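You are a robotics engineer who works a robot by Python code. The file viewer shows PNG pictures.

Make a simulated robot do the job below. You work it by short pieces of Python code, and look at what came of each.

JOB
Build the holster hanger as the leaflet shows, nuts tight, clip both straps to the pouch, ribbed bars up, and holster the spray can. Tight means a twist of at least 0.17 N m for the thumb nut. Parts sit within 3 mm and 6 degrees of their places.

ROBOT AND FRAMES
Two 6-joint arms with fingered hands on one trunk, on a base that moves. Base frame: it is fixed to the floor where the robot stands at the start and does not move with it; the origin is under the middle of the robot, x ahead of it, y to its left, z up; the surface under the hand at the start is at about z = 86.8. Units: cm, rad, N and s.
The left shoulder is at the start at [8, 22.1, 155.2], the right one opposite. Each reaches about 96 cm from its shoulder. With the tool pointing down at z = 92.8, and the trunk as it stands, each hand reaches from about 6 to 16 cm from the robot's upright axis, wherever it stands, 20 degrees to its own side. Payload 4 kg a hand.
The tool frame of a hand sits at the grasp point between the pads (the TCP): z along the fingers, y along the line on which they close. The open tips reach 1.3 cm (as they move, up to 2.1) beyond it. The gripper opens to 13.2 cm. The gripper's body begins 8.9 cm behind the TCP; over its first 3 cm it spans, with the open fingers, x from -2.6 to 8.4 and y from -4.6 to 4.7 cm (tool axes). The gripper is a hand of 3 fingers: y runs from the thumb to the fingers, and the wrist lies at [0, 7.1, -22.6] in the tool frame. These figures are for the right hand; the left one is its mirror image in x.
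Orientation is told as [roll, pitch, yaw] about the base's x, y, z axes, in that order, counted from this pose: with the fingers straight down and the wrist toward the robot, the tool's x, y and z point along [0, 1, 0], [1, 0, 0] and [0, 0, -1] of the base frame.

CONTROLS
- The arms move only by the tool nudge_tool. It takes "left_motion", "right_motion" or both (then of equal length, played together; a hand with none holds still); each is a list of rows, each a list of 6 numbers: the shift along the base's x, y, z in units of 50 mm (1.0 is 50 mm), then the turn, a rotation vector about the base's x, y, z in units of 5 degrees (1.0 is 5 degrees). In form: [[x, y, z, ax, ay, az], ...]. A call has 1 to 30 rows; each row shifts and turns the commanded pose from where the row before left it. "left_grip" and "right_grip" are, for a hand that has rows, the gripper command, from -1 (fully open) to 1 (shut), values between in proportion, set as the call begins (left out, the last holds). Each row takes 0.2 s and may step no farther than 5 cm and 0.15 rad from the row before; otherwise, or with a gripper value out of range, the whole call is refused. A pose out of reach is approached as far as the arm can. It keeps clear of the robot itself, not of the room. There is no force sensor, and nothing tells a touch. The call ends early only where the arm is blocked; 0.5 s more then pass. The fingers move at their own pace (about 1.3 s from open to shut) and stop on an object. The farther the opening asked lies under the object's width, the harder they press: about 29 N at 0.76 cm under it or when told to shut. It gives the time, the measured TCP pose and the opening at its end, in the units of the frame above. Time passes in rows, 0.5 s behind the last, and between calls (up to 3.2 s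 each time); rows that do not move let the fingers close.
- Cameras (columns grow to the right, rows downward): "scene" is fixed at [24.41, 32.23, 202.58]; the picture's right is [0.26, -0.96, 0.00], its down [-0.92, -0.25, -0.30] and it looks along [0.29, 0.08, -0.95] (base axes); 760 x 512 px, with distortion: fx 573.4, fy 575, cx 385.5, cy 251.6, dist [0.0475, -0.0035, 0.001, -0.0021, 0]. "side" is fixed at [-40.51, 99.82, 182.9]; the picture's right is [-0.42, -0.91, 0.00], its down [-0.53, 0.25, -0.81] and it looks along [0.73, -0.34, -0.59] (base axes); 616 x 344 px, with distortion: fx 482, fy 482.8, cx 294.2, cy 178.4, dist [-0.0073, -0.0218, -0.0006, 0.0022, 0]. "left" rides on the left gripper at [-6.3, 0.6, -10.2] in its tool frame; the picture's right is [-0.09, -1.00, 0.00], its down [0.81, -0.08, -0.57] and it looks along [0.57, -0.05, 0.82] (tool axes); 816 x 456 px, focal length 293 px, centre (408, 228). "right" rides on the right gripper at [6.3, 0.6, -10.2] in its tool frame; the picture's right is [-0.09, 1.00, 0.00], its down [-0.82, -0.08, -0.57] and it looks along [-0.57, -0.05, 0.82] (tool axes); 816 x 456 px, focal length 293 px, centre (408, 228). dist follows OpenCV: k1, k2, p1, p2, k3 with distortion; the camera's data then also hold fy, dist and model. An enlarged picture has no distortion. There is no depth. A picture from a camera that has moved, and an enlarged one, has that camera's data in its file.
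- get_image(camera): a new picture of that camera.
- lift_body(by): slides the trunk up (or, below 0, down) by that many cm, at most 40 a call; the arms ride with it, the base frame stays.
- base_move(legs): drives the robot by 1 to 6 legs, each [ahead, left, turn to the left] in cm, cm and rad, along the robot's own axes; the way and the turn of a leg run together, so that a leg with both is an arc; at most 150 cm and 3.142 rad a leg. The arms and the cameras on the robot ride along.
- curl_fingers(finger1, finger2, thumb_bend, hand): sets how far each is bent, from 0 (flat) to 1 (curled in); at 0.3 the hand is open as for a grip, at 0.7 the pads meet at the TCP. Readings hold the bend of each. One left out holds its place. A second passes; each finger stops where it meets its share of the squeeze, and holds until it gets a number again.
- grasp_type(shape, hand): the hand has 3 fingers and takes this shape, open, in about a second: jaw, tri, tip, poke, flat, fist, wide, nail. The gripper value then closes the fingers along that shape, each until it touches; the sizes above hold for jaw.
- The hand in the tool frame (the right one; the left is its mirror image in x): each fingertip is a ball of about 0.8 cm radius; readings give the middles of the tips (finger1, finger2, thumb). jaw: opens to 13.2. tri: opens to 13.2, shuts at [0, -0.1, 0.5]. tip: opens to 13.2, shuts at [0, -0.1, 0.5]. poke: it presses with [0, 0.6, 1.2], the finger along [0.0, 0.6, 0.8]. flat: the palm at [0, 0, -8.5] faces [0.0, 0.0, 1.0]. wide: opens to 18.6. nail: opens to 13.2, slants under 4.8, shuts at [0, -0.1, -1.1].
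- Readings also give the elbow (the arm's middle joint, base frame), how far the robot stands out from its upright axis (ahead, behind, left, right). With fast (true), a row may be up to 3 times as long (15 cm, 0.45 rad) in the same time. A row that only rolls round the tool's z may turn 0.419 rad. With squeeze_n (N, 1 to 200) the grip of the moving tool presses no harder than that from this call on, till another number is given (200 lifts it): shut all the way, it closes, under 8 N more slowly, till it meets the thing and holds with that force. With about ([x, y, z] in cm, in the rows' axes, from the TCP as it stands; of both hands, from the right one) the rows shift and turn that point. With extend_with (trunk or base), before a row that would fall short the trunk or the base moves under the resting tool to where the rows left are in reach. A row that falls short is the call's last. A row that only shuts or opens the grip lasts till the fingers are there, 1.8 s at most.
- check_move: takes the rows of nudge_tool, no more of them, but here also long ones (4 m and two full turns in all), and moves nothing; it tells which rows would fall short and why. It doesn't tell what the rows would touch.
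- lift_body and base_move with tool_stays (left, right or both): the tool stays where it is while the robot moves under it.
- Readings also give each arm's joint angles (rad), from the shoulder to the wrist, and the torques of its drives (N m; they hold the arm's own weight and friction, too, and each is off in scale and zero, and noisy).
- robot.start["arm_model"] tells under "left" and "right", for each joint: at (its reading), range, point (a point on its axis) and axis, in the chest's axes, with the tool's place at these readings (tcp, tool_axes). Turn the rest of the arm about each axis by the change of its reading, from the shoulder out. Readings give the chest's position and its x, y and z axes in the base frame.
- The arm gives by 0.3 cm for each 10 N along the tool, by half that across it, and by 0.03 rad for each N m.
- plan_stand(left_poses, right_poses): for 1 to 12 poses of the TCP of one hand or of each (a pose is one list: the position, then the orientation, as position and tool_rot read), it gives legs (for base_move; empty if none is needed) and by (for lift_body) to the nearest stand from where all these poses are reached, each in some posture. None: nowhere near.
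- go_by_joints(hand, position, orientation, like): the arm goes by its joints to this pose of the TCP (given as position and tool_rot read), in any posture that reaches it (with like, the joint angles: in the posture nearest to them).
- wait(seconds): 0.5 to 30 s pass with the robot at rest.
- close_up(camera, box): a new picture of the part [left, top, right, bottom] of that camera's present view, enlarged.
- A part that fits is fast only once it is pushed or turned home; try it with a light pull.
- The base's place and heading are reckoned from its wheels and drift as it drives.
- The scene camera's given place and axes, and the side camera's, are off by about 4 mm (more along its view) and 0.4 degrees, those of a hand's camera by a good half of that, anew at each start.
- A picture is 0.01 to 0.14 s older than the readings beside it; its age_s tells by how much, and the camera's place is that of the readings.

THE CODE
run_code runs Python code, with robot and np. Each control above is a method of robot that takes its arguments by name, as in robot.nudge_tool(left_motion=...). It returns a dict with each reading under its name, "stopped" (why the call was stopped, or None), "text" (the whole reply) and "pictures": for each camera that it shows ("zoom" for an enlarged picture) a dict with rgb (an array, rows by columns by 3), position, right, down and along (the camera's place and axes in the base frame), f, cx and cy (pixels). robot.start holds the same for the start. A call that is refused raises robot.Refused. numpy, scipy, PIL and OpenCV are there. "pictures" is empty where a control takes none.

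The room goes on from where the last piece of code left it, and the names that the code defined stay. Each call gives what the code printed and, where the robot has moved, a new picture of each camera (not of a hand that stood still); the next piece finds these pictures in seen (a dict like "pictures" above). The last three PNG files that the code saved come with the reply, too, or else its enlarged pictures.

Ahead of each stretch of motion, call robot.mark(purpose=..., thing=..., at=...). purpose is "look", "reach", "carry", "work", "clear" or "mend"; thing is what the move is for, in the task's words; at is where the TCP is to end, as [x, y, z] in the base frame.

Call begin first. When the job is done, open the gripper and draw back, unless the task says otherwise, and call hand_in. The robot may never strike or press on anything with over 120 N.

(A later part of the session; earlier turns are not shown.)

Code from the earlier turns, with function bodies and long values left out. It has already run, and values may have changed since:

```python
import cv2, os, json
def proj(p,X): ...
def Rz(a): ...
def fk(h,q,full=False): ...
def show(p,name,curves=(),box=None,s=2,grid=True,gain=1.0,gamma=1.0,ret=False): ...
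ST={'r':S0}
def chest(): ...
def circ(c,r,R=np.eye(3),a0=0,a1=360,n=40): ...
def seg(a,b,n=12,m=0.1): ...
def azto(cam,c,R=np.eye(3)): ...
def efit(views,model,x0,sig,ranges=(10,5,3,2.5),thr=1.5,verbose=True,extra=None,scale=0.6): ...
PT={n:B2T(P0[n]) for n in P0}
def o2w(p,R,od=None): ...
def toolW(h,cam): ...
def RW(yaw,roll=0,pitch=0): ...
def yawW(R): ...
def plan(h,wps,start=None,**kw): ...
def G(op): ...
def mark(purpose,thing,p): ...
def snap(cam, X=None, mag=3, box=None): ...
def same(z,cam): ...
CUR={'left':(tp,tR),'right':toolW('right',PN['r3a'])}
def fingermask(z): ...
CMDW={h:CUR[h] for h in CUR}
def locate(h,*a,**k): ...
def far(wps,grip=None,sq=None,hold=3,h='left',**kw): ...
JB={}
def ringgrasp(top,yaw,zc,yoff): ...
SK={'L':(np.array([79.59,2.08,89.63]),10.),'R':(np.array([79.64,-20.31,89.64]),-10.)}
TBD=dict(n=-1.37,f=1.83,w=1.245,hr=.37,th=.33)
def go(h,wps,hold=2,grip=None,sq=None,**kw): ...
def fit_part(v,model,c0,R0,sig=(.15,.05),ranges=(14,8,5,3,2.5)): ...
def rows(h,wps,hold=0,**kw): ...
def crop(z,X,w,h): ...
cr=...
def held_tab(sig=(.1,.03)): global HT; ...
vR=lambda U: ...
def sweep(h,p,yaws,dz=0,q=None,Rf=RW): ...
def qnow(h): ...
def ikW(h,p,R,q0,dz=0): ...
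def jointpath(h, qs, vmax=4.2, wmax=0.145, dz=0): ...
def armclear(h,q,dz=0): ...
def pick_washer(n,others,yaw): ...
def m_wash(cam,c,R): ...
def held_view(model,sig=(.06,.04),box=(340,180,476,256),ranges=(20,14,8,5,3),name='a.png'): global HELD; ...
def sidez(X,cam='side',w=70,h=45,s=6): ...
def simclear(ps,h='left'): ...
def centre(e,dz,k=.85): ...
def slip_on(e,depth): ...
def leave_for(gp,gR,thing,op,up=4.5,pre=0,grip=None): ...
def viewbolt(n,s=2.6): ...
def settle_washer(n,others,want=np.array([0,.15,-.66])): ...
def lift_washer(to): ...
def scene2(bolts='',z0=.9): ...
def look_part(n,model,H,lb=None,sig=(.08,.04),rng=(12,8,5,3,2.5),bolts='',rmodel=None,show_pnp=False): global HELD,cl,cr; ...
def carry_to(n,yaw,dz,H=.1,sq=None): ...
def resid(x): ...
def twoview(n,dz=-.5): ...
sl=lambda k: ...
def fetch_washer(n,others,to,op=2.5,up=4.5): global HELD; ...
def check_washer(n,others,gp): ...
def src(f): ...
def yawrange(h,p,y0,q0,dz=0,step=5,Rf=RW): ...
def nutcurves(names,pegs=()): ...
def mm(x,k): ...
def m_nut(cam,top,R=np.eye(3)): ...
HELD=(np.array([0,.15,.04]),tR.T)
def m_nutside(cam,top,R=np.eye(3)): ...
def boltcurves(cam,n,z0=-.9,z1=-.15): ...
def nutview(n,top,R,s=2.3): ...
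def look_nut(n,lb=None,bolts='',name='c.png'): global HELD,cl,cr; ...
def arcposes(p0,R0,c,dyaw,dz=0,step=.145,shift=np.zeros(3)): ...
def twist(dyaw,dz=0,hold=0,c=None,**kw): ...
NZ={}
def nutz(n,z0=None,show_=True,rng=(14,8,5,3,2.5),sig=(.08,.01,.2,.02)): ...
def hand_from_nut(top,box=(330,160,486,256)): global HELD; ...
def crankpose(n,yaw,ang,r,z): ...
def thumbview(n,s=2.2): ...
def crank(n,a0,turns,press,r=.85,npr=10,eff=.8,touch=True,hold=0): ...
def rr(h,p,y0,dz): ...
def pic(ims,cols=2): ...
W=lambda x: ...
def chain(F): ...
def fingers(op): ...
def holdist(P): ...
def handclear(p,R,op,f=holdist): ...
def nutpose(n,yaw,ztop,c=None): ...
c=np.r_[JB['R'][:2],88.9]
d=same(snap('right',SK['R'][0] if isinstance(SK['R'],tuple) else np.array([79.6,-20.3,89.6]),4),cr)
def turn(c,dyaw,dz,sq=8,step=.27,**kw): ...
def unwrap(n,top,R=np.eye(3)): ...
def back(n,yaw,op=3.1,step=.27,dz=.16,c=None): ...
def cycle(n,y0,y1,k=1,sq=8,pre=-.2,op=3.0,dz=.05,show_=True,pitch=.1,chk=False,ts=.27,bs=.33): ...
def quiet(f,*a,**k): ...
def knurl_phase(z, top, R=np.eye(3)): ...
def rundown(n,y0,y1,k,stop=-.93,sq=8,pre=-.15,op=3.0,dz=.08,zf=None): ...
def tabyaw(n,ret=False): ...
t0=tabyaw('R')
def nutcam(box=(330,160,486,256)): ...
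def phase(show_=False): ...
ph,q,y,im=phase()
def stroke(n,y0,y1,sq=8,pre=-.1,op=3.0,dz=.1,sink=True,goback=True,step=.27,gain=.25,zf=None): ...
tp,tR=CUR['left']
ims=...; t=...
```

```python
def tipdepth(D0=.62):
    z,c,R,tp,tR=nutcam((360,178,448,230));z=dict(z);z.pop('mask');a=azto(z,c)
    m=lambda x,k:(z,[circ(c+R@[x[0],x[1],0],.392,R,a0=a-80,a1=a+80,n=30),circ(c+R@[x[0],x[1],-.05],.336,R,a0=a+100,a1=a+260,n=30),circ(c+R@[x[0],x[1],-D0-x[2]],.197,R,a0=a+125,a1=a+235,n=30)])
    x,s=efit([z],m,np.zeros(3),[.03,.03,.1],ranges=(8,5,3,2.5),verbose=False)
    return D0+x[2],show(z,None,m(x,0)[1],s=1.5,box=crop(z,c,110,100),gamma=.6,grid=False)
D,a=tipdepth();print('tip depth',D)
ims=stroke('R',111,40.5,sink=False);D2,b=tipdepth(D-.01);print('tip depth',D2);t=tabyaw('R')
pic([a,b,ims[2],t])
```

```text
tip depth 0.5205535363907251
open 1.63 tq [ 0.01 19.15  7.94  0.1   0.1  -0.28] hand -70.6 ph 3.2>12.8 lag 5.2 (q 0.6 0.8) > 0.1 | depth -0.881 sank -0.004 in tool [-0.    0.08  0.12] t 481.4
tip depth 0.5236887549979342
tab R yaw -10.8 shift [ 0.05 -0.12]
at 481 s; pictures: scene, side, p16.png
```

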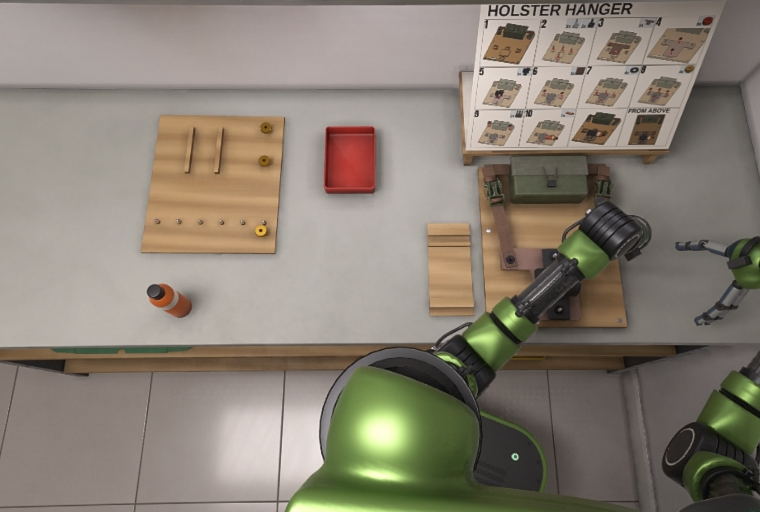

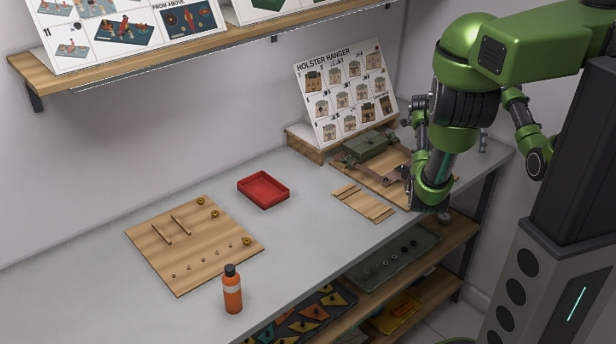

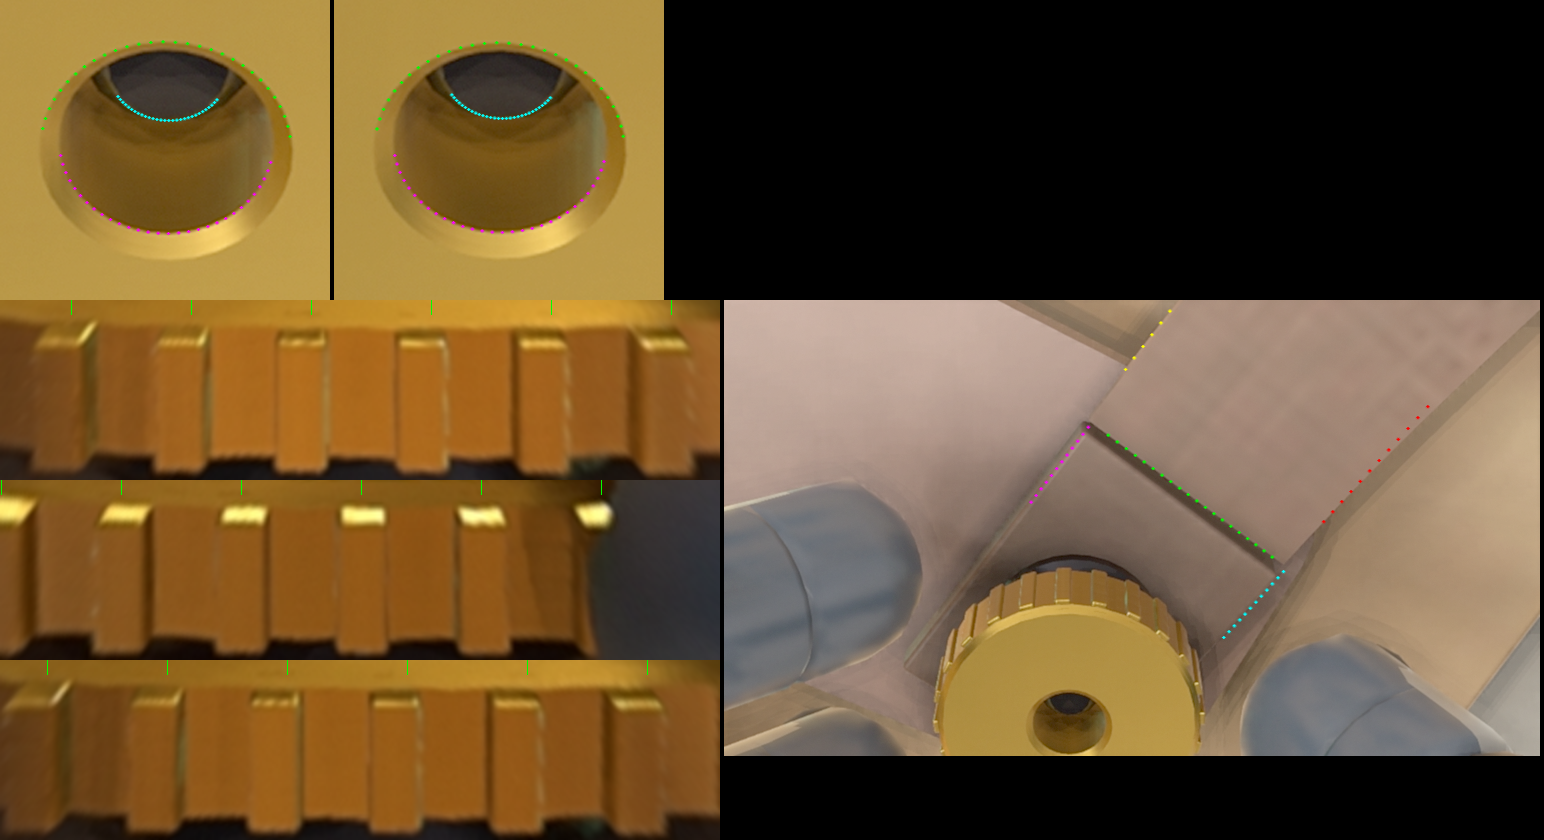

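```python
ims=stroke('R',111,66,sq=15,pre=-.05,sink=False,goback=False,step=.145)
print(ST['r']['left_fingertips'])
D3,b=tipdepth(.51);print('tip depth',D3)
top,R,im=nutz('R')
pic([b,np.vstack(ims),im])
```

```text
open 1.63 tq [ 1.1  16.87  7.64  0.02  0.02 -0.31] hand -44.5 ph 0.0>3.1 lag 2.5 (q 0.6 0.7)
[[-1.12, 1.49, 0.55], [1.26, 1.38, 0.34], [-0.01, -1.54, 0.43]]
tip depth 0.5233099294497296
fit ['61/204 med 1.18']
nut R top [ 66.135 -17.96   90.766] bottom-tip -0.842 tilt [1.  0.8]
at 484 s; pictures: scene, left, side, p17.png
```

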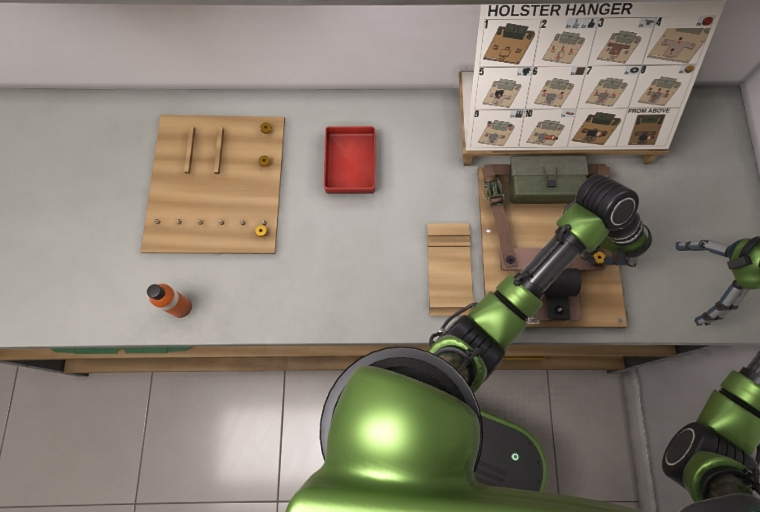

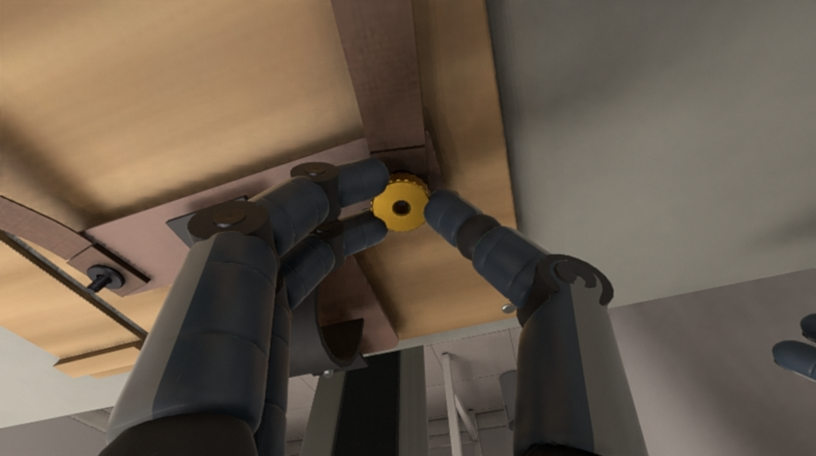

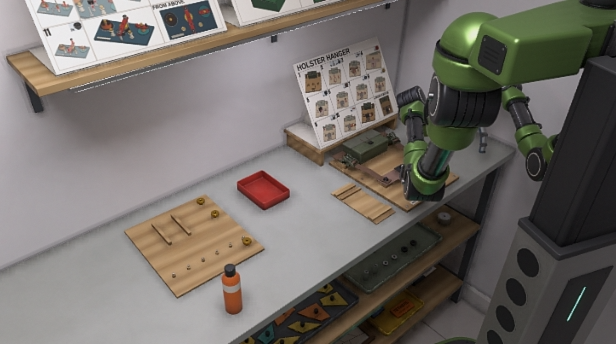

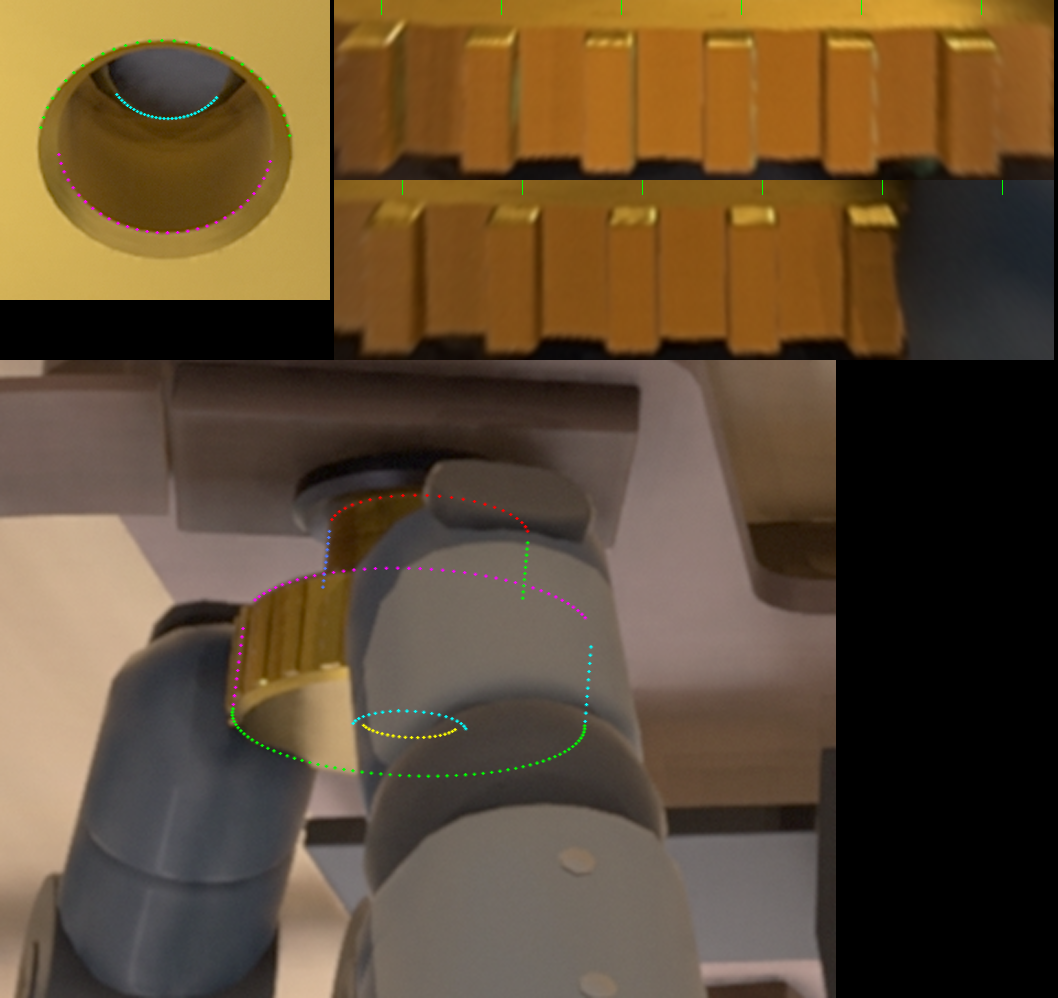

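```python
def jacT(q,c):
    p,R,pts,ax=fk('left',q,full=True);cc,Rc=chest()
    P=np.array([o2w(cc+Rc@x,np.eye(3))[0] for x in pts]);Rw=o2w(cc,np.eye(3))[1];A=np.array([Rw@Rc@a for a in ax])
    return np.array([np.r_[np.cross(A[i],(c-P[i])/100),A[i]] for i in(0,1,3,4,5,6)])
free=np.array([[0.42,18.49,7.44,0.34,0.15,-0.19],[-0.44,17.56,7.05,0.09,0.14,-0.16],[-0.57,17.01,6.72,0.58,-0.04,-0.11],[-0.78,16.91,6.55,0.62,-0.11,-0.1],[0.17,16.51,6.22,0.14,-0.1,-0.09],[0.1,17.46,6.86,0.1,-0.19,-0.08],[-0.26,17.19,6.87,0.1,-0.15,-0.1],[0.01,17.54,6.84,-0.02,0.08,-0.11],[-0.37,17.05,6.71,0.24,-0.28,-0.03],[-0.38,17.37,7.84,0.17,-0.19,-0.09],[-0.27,16.79,6.63,0.34,-0.18,-0.04],[-0.82,17.45,6.82,0.45,-0.18,0],[-0.73,17.07,6.65,0.29,-0.11,-0.05],[-0.92,18.55,7.86,0.48,-0.05,-0.1],[1.15,18.9,7.7,0.09,-0.16,-0.09],[-1.54,14.8,6.69,0.61,-1.01,0.31],[-1.44,18.06,7.11,0.82,0.05,-0.12],[-1.01,18.63,8.08,0.94,0.14,-0.2]])
late=np.array([[-0.91,16.12,7.18,0.34,-0.21,-0.13],[-0.77,17.67,7.08,0.48,-0.03,-0.26],[0.01,19.15,7.94,0.1,0.1,-0.28]])
c=np.r_[JB['R'][:2],90.3];q=ikW('left',*nutpose('R',39,90.8),qnow('left'))[0];JT=jacT(q,c);print(q.round(2));print(JT.round(3))
SIGQ=np.array([.35,.4,.25,.1,.06,.02])
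def wrench(dt,JT):
    S=np.diag(np.array([4,4,5,.04,.04,1.])**2);K=S@JT.T@np.linalg.inv(JT@S@JT.T+np.diag(SIGQ**2));return K@dt,np.sqrt(np.diag(S-K@JT@S))
for t in list(free)+list(late): print(wrench(t-free.mean(0),JT)[0].round(2))
print(wrench(t,JT)[1].round(3))
```

```text
Traceback (most recent call last):
  File "code225", line 7, in <module>
    c=np.r_[JB['R'][:2],90.3];q=ikW('left',*nutpose('R',39,90.8),qnow('left'))[0];JT=jacT(q,c);print(q.round(2));print(JT.round(3))
                                                                                     ~~~~^^^^^
  File "code225", line 4, in jacT
    return np.array([np.r_[np.cross(A[i],(c-P[i])/100),A[i]] for i in(0,1,3,4,5,6)])
                                    ~^^^
IndexError: index 6 is out of bounds for axis 0 with size 6
at 484 s; pictures: none, as the robot has not moved
```

```python
def jacT(q,c):
    p,R,pts,ax=fk('left',q,full=True);cc,Rc=chest()
    P=np.array([o2w(cc+Rc@x,np.eye(3))[0] for x in pts]);Rw=o2w(cc,np.eye(3))[1];A=np.array([Rw@Rc@a for a in ax])
    return np.array([np.r_[np.cross(A[i],(c-P[i])/100),A[i]] for i in range(6)])
c=np.r_[JB['R'][:2],90.3];q=ikW('left',*nutpose('R',39,90.8),qnow('left'))[0];JT=jacT(q,c);print(q.round(2));print(JT.round(3))
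SIGQ=np.array([.35,.4,.25,.1,.06,.02])
def wrench(dt,JT):
    S=np.diag(np.array([4,4,5,.04,.04,1.])**2);K=S@JT.T@np.linalg.inv(JT@S@JT.T+np.diag(SIGQ**2));return K@dt,np.sqrt(np.diag(S-K@JT@S))
for t in list(free)+list(late): print(wrench(t-free.mean(0),JT)[0].round(2))
print(wrench(t,JT)[1].round(3))
print(jacT(qnow('left'),c).round(3))
```

```text
[-0.39  0.47  0.    1.37  0.73 -1.86  1.65]
[[ 0.418  0.34   0.001 -0.002 -0.001  1.   ]
 [ 0.356 -0.34   0.535 -0.689 -0.725 -0.002]
 [ 0.127 -0.121  0.331 -0.689 -0.725 -0.002]
 [-0.165 -0.147  0.066 -0.698  0.663 -0.27 ]
 [ 0.124 -0.184  0.006 -0.644 -0.417  0.641]
 [-0.06   0.074 -0.     0.5    0.405  0.766]]
[ 1.38 -0.48  0.8  -0.01  0.01  0.01]
[ 1.18 -0.54 -0.86  0.01 -0.01  0.03]
[-0.5  -0.8  -0.85 -0.01  0.01 -0.  ]
[-0.86 -0.77 -1.   -0.01  0.01 -0.03]
[ 0.59  0.23 -2.14 -0.    0.01  0.  ]
[ 0.76  0.77 -0.23  0.    0.   -0.02]
[ 0.63  0.45 -0.63  0.01 -0.   -0.03]
[ 1.43  0.03 -0.98  0.01 -0.    0.06]
[-0.15  0.65 -0.44  0.   -0.   -0.02]
[ 0.49  0.67  1.07  0.   -0.01 -0.04]
[-0.22  0.18 -0.91 -0.    0.    0.01]
[-0.71 -0.06  0.04  0.01  0.    0.04]
[-0.17 -0.14 -0.93  0.01 -0.    0.03]
[-0.07 -0.38  2.01  0.01 -0.01 -0.  ]
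[ 1.77  1.41  2.29 -0.01  0.01 -0.02]
[-3.84  2.24  0.06  0.   -0.01 -0.01]
[-1.11 -1.66  0.49  0.    0.    0.01]
[-0.6  -1.8   2.21 -0.01  0.   -0.03]
[-0.41 -0.05 -0.91 -0.   -0.01 -0.09]
[ 0.19 -0.87 -0.21 -0.    0.   -0.14]
[ 2.06 -0.11  1.73  0.01 -0.01 -0.1 ]
[0.345 0.325 0.533 0.039 0.039 0.033]
[[ 0.418  0.34   0.001 -0.002 -0.001  1.   ]
 [ 0.352 -0.345  0.536 -0.698 -0.716 -0.002]
 [ 0.111 -0.11   0.366 -0.698 -0.716 -0.002]
 [-0.176 -0.151  0.058 -0.675  0.659 -0.333]
 [ 0.138 -0.176  0.037 -0.701 -0.431  0.567]
 [-0.089  0.043 -0.004  0.252  0.594  0.764]]
at 484 s; pictures: none, as the robot has not moved
```

```python
tq0=np.array(ST['r']['left_joint torques'])
NZ['R']=90.727
ims=stroke('R',66,38,sq=29,pre=0,sink=False,goback=False,step=.1)
tq=np.array(ST['r']['left_joint torques'])[[0,1,3,4,5,6]];print(wrench(tq-free.mean(0),JT)[0].round(2))
print(ST['r']['left_fingertips'])
D3,b=tipdepth(.51);print('tip depth',D3)
top,R,im=nutz('R')
pic([b,np.vstack(ims),im])
```

```text
open 1.74 tq [ 0.86 19.24  7.93  0.05 -0.11 -0.33] hand -28.0 ph 3.1>4.2 lag -0.9 (q 0.7 0.8)
[ 2.48  0.9   2.24 -0.    0.   -0.22]
[[-1.12, 1.49, 0.55], [1.26, 1.38, 0.34], [-0.03, -1.59, 0.25]]
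tip depth 0.5187232136075314
fit ['108/204 med 0.62']
nut R top [ 66.164 -17.96   90.771] bottom-tip -0.837 tilt [-0.3  1.6]
at 486 s; pictures: scene, left, side, p18.png
```

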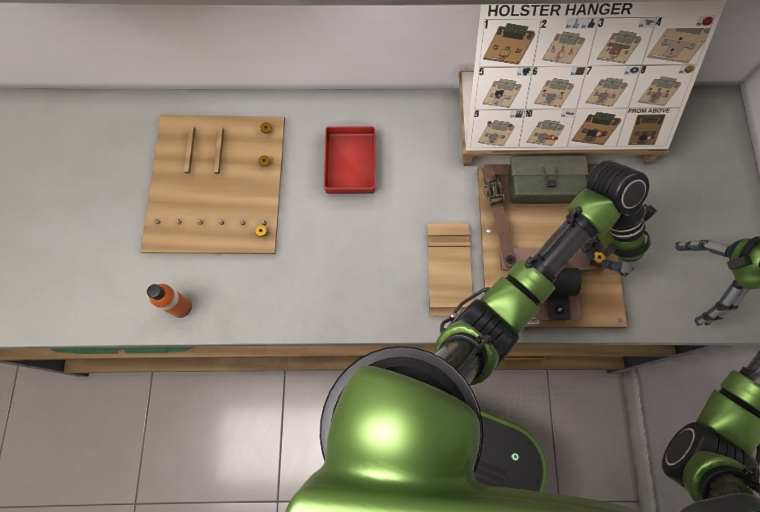

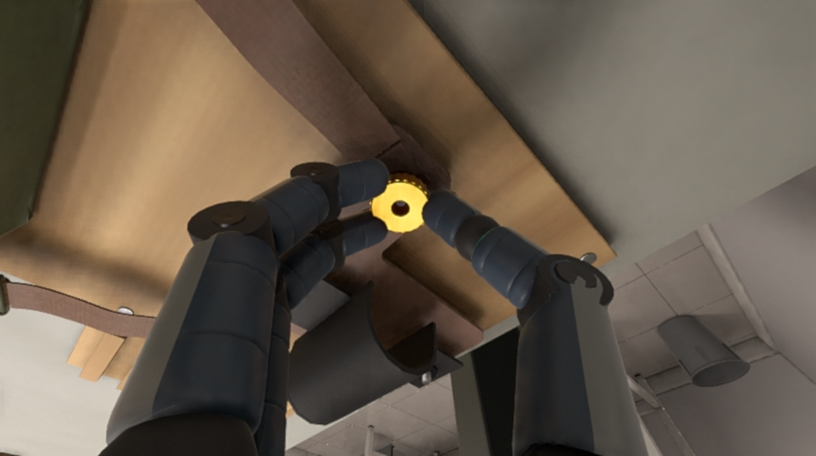

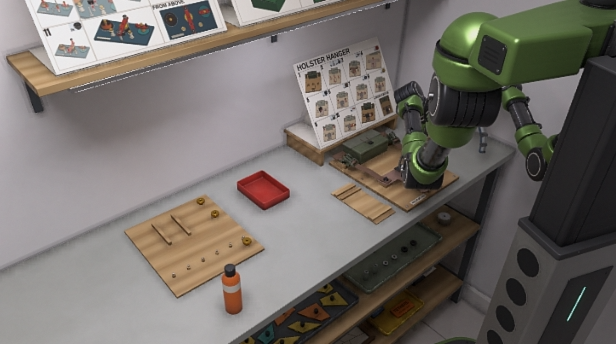

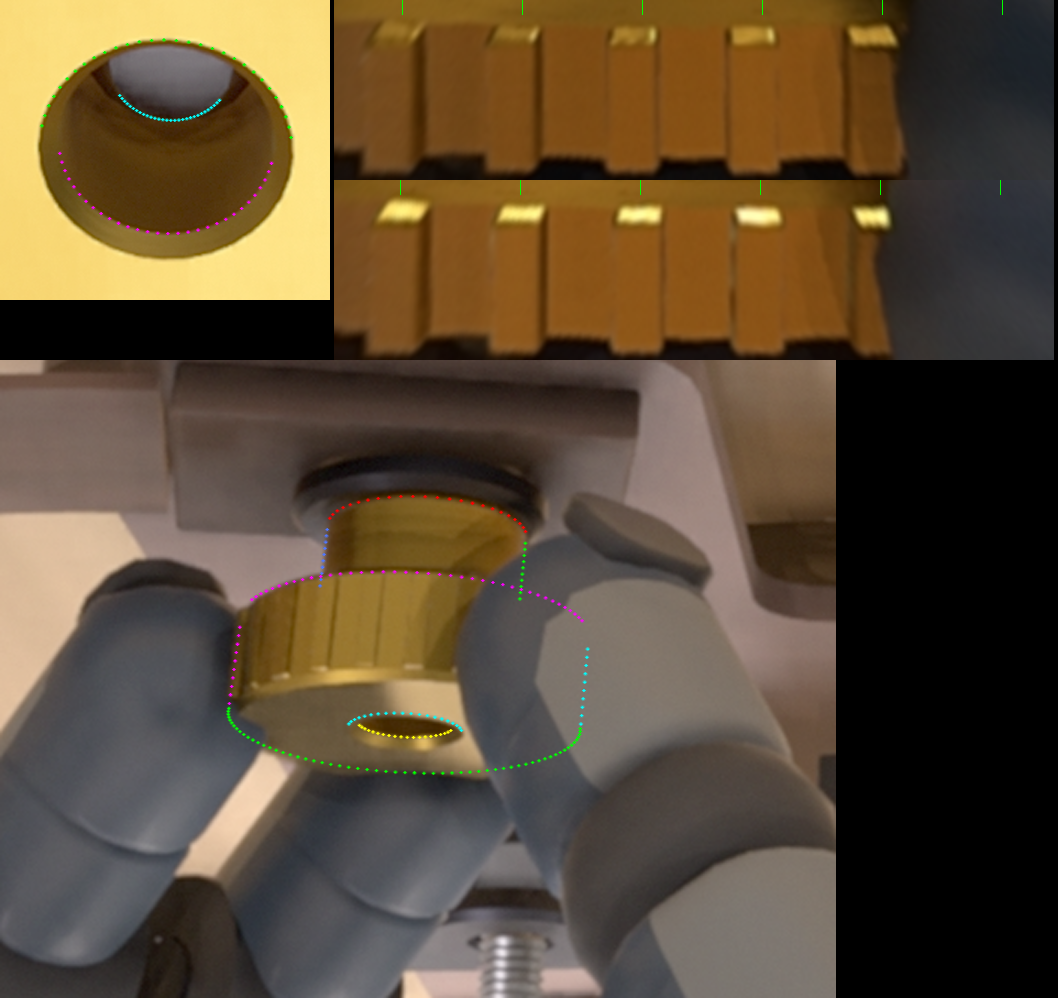

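```python
def swingback(n,y0,op=3.0,dz=.1):
    c=np.r_[JB[n][:2],NZ[n]];tp,tR=CUR['left'];gp,gR=nutpose(n,y0,NZ[n]+dz);dy=y0-yawW(tR);t2=tp+[0,0,.05];e=gp-arcposes(t2,tR,c,dy)[-1][0]
    return rows('left',[(t2,tR)]+arcposes(t2,tR,c,dy,0,.33,shift=e),grip={'left':G(op)},quiet=True)
NZ['R']=90.727
tp,tR=CUR['left'];rows('left',[(tp,tR)],grip={'left':G(3.0)},quiet=True);tqo=np.array(ST['r']['left_joint torques'])[[0,1,3,4,5,6]];print('open, same pose',tqo,wrench(tq-tqo,JT)[0].round(2),'phase',phase()[:3])
swingback('R',74)
quiet(hand_from_nut,np.r_[JB['R'][:2],90.727]);print(HELD[0])
ims=stroke('R',74,39,sq=29,pre=-.08,sink=False,goback=False,step=.1)
tq=np.array(ST['r']['left_joint torques'])[[0,1,3,4,5,6]];print(wrench(tq-free.mean(0),JT)[0].round(2))
D3,b=tipdepth(.51);print('tip depth',D3)
top,R,im=nutz('R')
pic([b,np.vstack(ims),im])
```

```text
open, same pose [-0.53 18.33  7.87  0.52  0.12 -0.08] [ 2.3   1.69  0.64  0.    0.01 -0.31] phase (np.float64(5.083160306147367), np.float64(0.7322387906683263), np.float64(38.14239542143643))
[0.003 0.163 0.191]
open 1.66 tq [ 0.34 18.18  7.72  0.22 -0.5  -0.19] hand -34.2 ph 7.3>7.9 lag 4.8 (q 0.8 0.8)
[ 0.73  1.73  2.25 -0.    0.   -0.26]
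tip depth 0.5251523241080254
fit ['88/204 med 0.56']
nut R top [ 66.078 -17.959  90.815] bottom-tip -0.793 tilt [-0.2  0.4]
at 491 s; pictures: scene, side, p19.png
```

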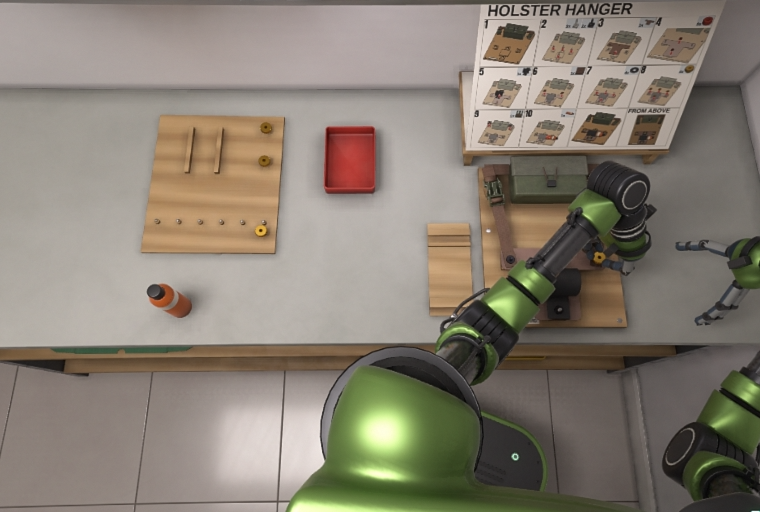

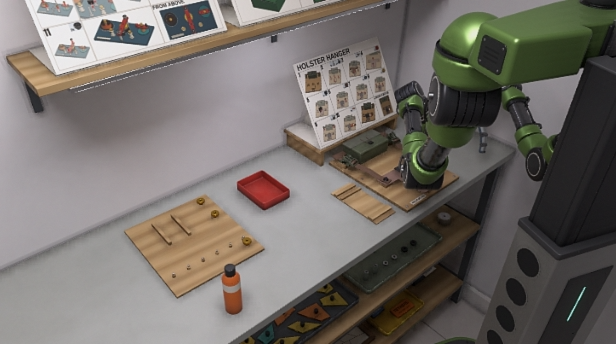

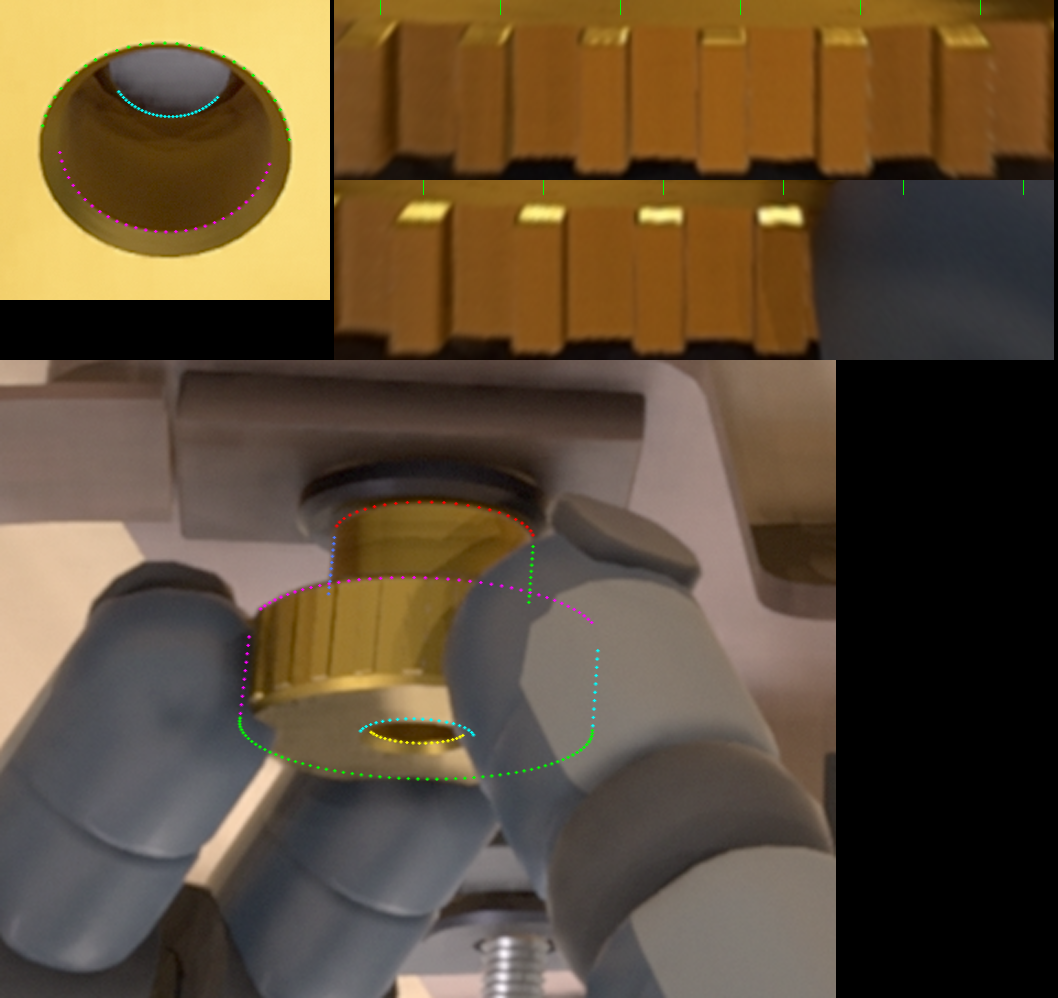

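```python
def leave2(gp,gR,thing,op=3.0,pre=2.2,grip=None):
    tp,tR=CUR['left'];y0=yawW(tR)%360;y1=yawW(gR)%360
    mark('clear','thumb nut just tightened',tp+[0,0,4.5])
    rows('left',[(tp,tR)],grip={'left':G(op)},sq=10,quiet=True)
    mark('reach',thing,gp)
    w1=tp+[0,1,0];w1[2]=95.6 if tp[1]<-4 else 94.5
    wps=[(tp+[0,0,1.8],tR),(w1,RW(y0+8)),(np.array([70+(tp[0]-66)*.3+(gp[0]-75)*.4,28,96.5]),RW(max((y0+y1)/2+8,112))),(gp+[-.5,-4,6],Rz(-.04)@gR),(gp+[0,0,pre],gR)]
    ps,_=plan('left',wps);m_=simclear(ps);assert m_[0]>.03 and m_[1]>2
    print('holster clearance',min(handclear(p,R,3.2) for p,R in ps[3:]))
    far(wps,grip=grip)
gp,gR=ringgrasp(PT['n1'],125,PT['n1'][2]-.34,.15)
leave2(gp,gR,'thumb nut',grip=G(3.2))
cl=locate('left',[(300,130,520,253),(500,0,816,177),(150,0,470,180)],nutcurves(['n1'],['w5','w6','w4']),mask=True,ranges=(20,14,9,5,3,2.5),name='a.png')[0]
tp,tR=CUR['left'];print('off',tp-gp,'nut top in tool',tR.T@(PT['n1']-tp))
d=same(snap('right',JB['R']+[0,0,-.3],4.5),cr);pic([show(d,None,[],s=1.6,gamma=.6,grid=False)])
```

```text
min margin -0.01, can clearance 11.9, elbow z 102.1
Traceback (most recent call last):
  File "code229", line 12, in <module>
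    leave2(gp,gR,'thumb nut',grip=G(3.2))
    ~~~~~~^^^^^^^^^^^^^^^^^^^^^^^^^^^^^^^
  File "code229", line 8, in leave2
    ps,_=plan('left',wps);m_=simclear(ps);assert m_[0]>.03 and m_[1]>2
                                                 ^^^^^^^^^^^^^^^^^^^^^
AssertionError
at 492 s; pictures: scene, left, side
```

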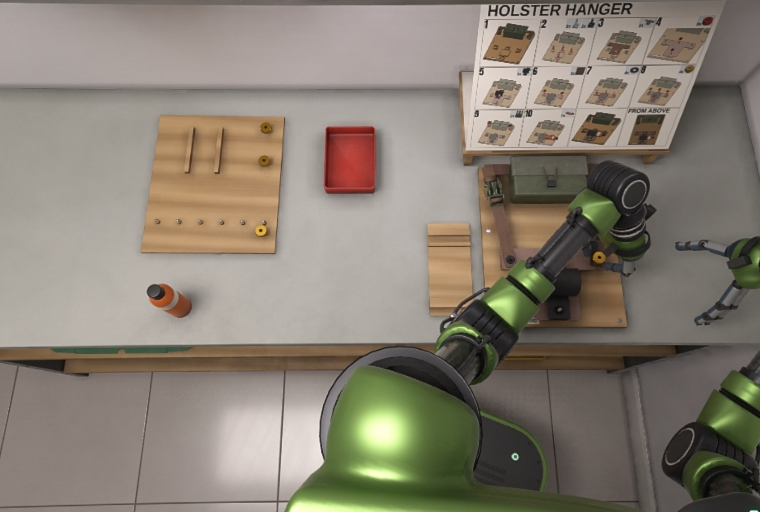

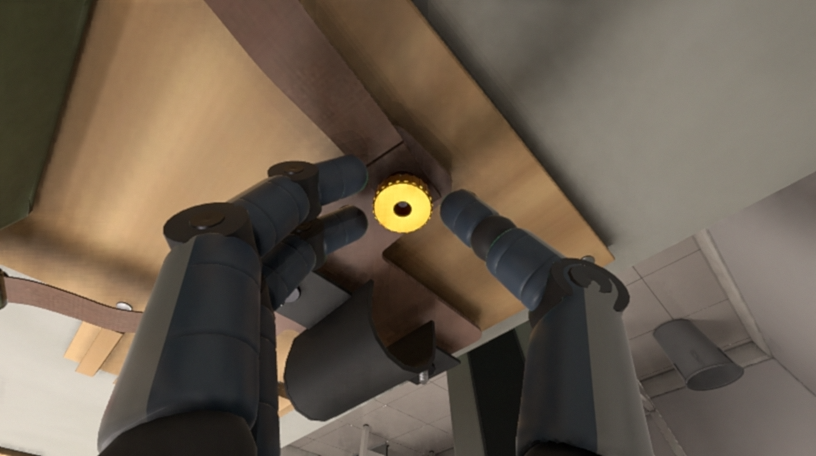

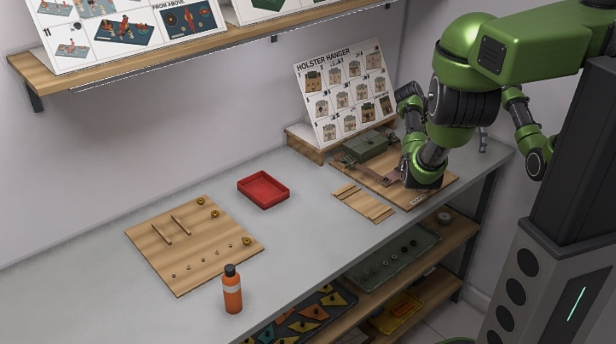

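```python
tqo=np.array(ST['r']['left_joint torques'])[[0,1,3,4,5,6]];print(tqo,wrench(tq-tqo,JT)[0].round(2),phase()[:3],tipdepth(.52)[0])
def to_board(gp,gR,pre=2.2,grip=None):
    tp,tR=CUR['left'];y0=yawW(tR)%360;y1=yawW(gR)%360
    w1=tp+[0,1.5,0];w1[2]=95.4 if tp[1]<-4 else 94
    wps=[(tp+[0,0,1.8],RW(y0+1)),(w1,RW(y0+18)),(np.array([69+(tp[0]-66)*.5+(gp[0]-75)*.25,12,95.6]),RW(max(y0+25,100))),(np.array([72+(tp[0]-66)*.2+(gp[0]-75)*.6,33,94.5 if gp[0]<80 else 96]),RW(max(y1-12,123))),(gp+[0,-4,4.5],Rz(.03 if y1<135 else -.04)@gR),(gp+[0,0,pre],gR)]
    ps,_=plan('left',wps);m_=simclear(ps);hc=min(handclear(p,R,3.2) for p,R in ps[2:]);print('holster clearance',hc)
    assert m_[0]>.03 and m_[1]>2 and hc>.1
    far(wps,grip=grip,hold=2)
to_board(gp,gR,grip=G(3.2))
cl=locate('left',[(300,130,520,253),(500,0,816,177),(150,0,470,180)],nutcurves(['n1'],['w5','w6','w4']),mask=True,ranges=(20,14,9,5,3,2.5),name='a.png')[0]
tp,tR=CUR['left'];print('off',tp-gp,'nut top in tool',tR.T@(PT['n1']-tp))
d=same(snap('right',JB['R']+[0,0,-.3],4.5),cr);pic([show(d,None,[],s=1.6,gamma=.6,grid=False)])
```

```text
[-0.53 18.51  7.9   0.49  0.13 -0.09] [ 0.41  2.5   0.52 -0.    0.   -0.34] (np.float64(7.551113137668211), np.float64(0.7043827598161738), np.float64(39.168541761160064)) 0.5091678759857768
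min margin 0.09, can clearance 11.9, elbow z 102.0
holster clearance 2.6099547282996207
left at [73.34 51.57 90.69] yaw 125.2 off [ 0.14  0.18 -0.06] [-0.08  0.01  0.19] open 2.96 t 497.9 chest z 139.44
fit ['113/188 med 0.58', '0/188 med -1.00', '53/188 med 0.41']
left pnp d [-0.03  0.08 -0.13] [-0.05  0.12  0.04] sd [0.02 0.02 0.02] tool [73.202 51.556 90.641] yaw 125.25 tilt [-0.16 -0.45] vs CUR [-0.13 -0.01 -0.05]
   actual-cmd [ 0.19  0.5  -0.12] [-0.4   0.12  0.03]
off [0.234 0.108 2.176] nut top in tool [0.237 0.208 2.307]
at 498 s; pictures: scene, left, side, a.png, p20.png
```

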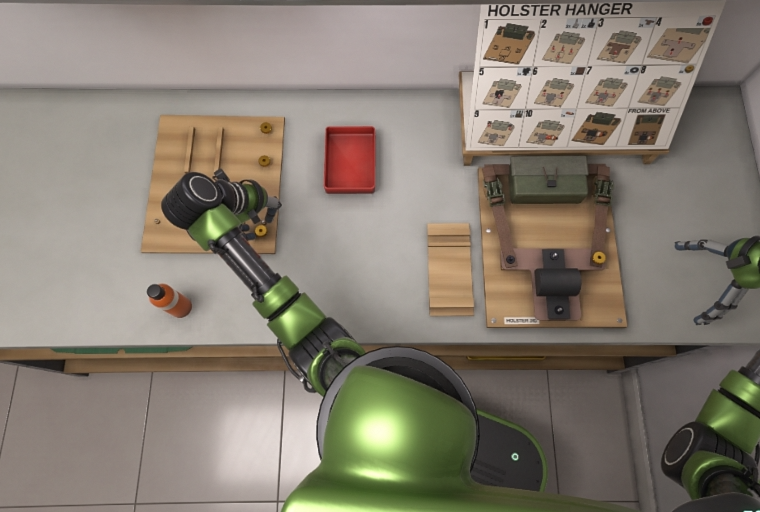

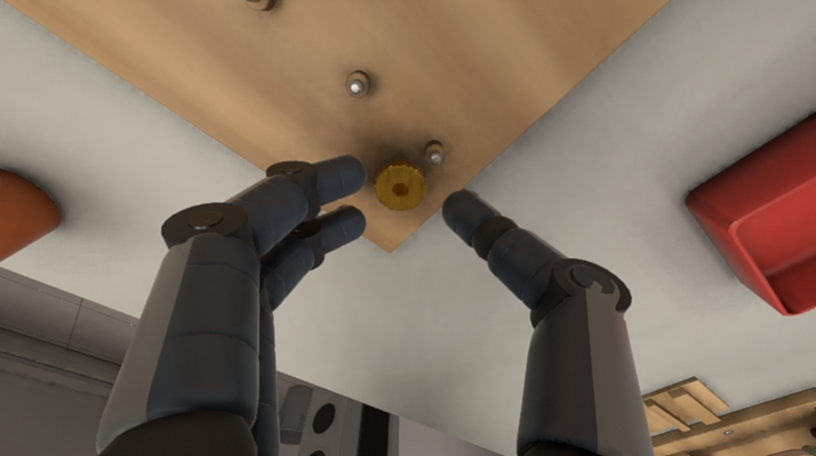

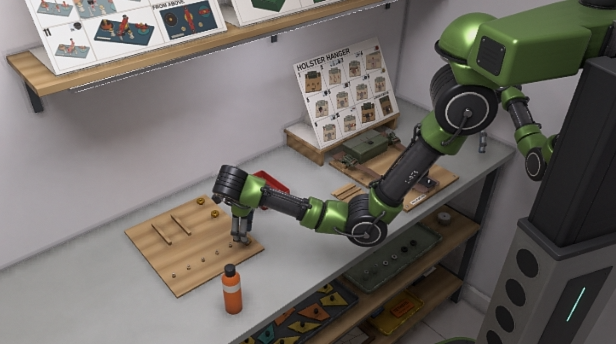

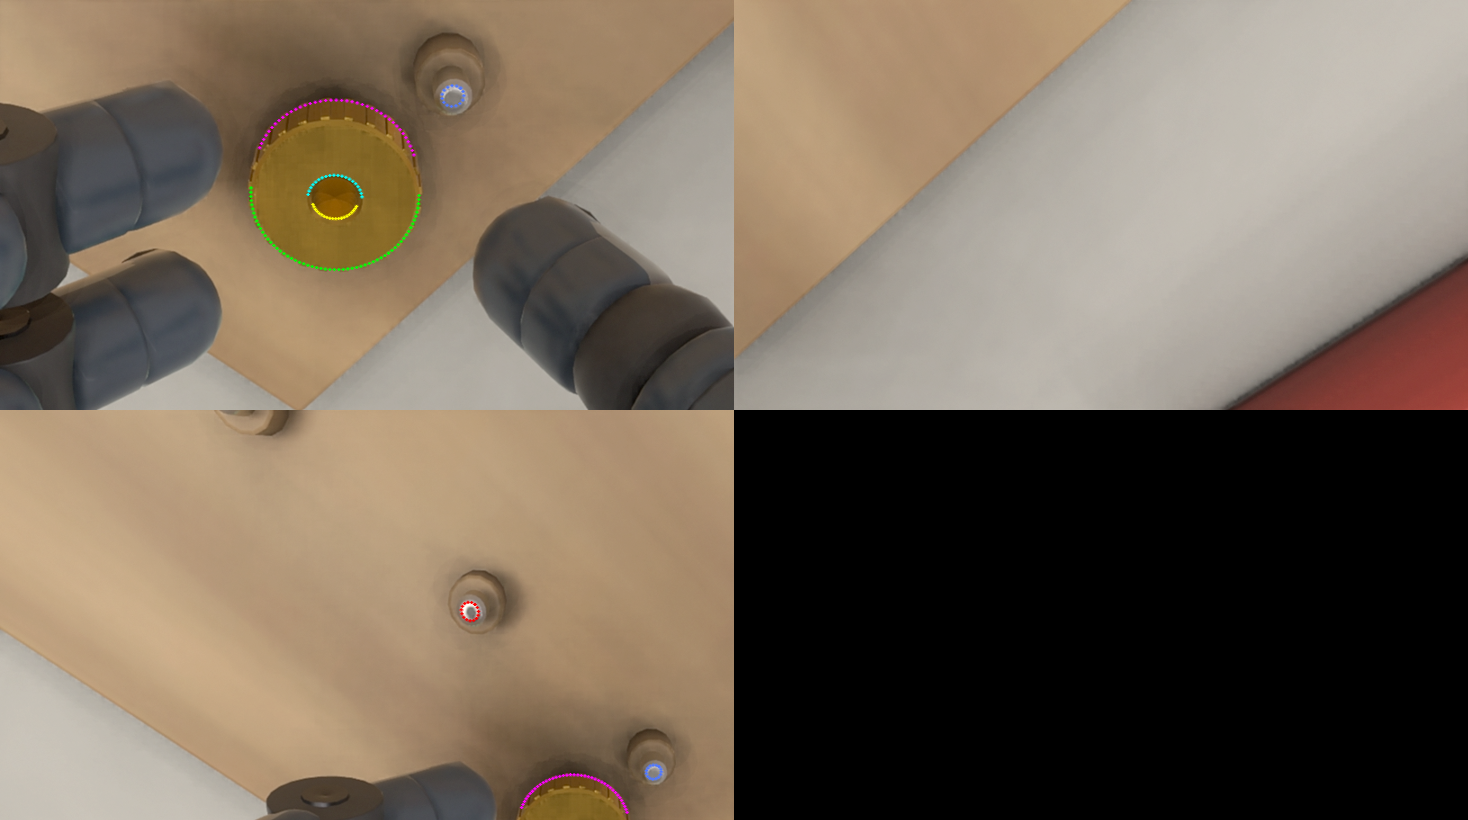

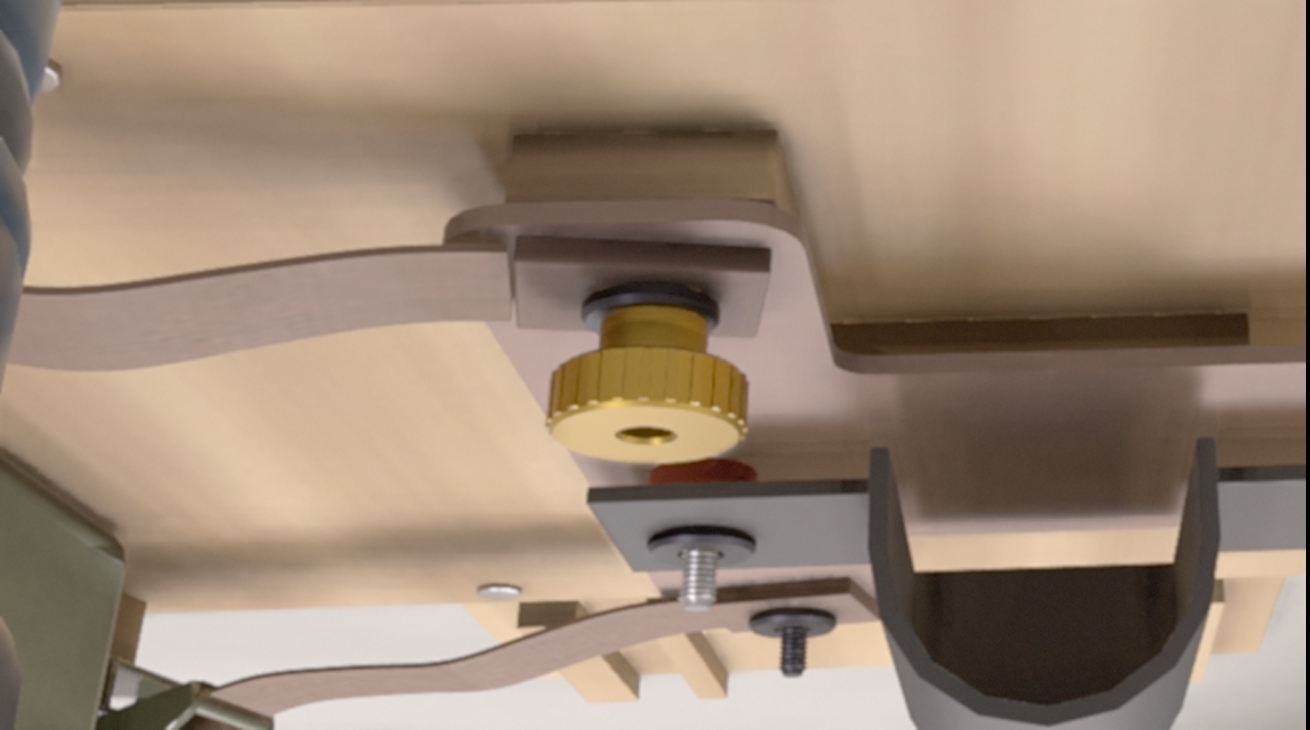

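```python
g2=gp+gR@[.03,0,-.05]
go('left',[(g2+[0,0,1.0],gR),(g2,gR)],hold=1)
cl=locate('left',[(320,135,520,247),(200,0,500,168)],nutcurves(['n1'],['w5','w6']),mask=True,ranges=(20,14,9,5,3,2.5),name='a.png')[0]
tp,tR=CUR['left'];print('off',tp-gp,'nut top in tool',tR.T@(PT['n1']-tp),'peg',tR.T@(PT['w6']-tp),ST['r']['left_fingertips'])
```

```text
left at [73.13 51.28 88.66] yaw 124.7 off [ 0.19 -0.15  0.15] [ 0.37 -0.44 -0.3 ] open 2.96 t 498.6 chest z 139.44
fit ['113/172 med 0.67', '18/172 med 0.30']
left pnp d [-0.03  0.   -0.16] [-0.11  0.13  0.09] sd [0.02 0.02 0.01] tool [72.95  51.284 88.613] yaw 124.76 tilt [0.16 0.11] vs CUR [ 0.01 -0.15  0.1 ]
   actual-cmd [ 0.19  0.35 -0.02] [-0.29 -0.04 -0.21]
off [-0.018 -0.164  0.148] nut top in tool [-0.107  0.274  0.279] peg [-1.719 -1.206  0.562] [[-1.23, 2.36, 0.62], [1.26, 2.42, 0.45], [0.05, -2.55, 0.36]]
at 499 s; pictures: scene, left, side, a.png
```

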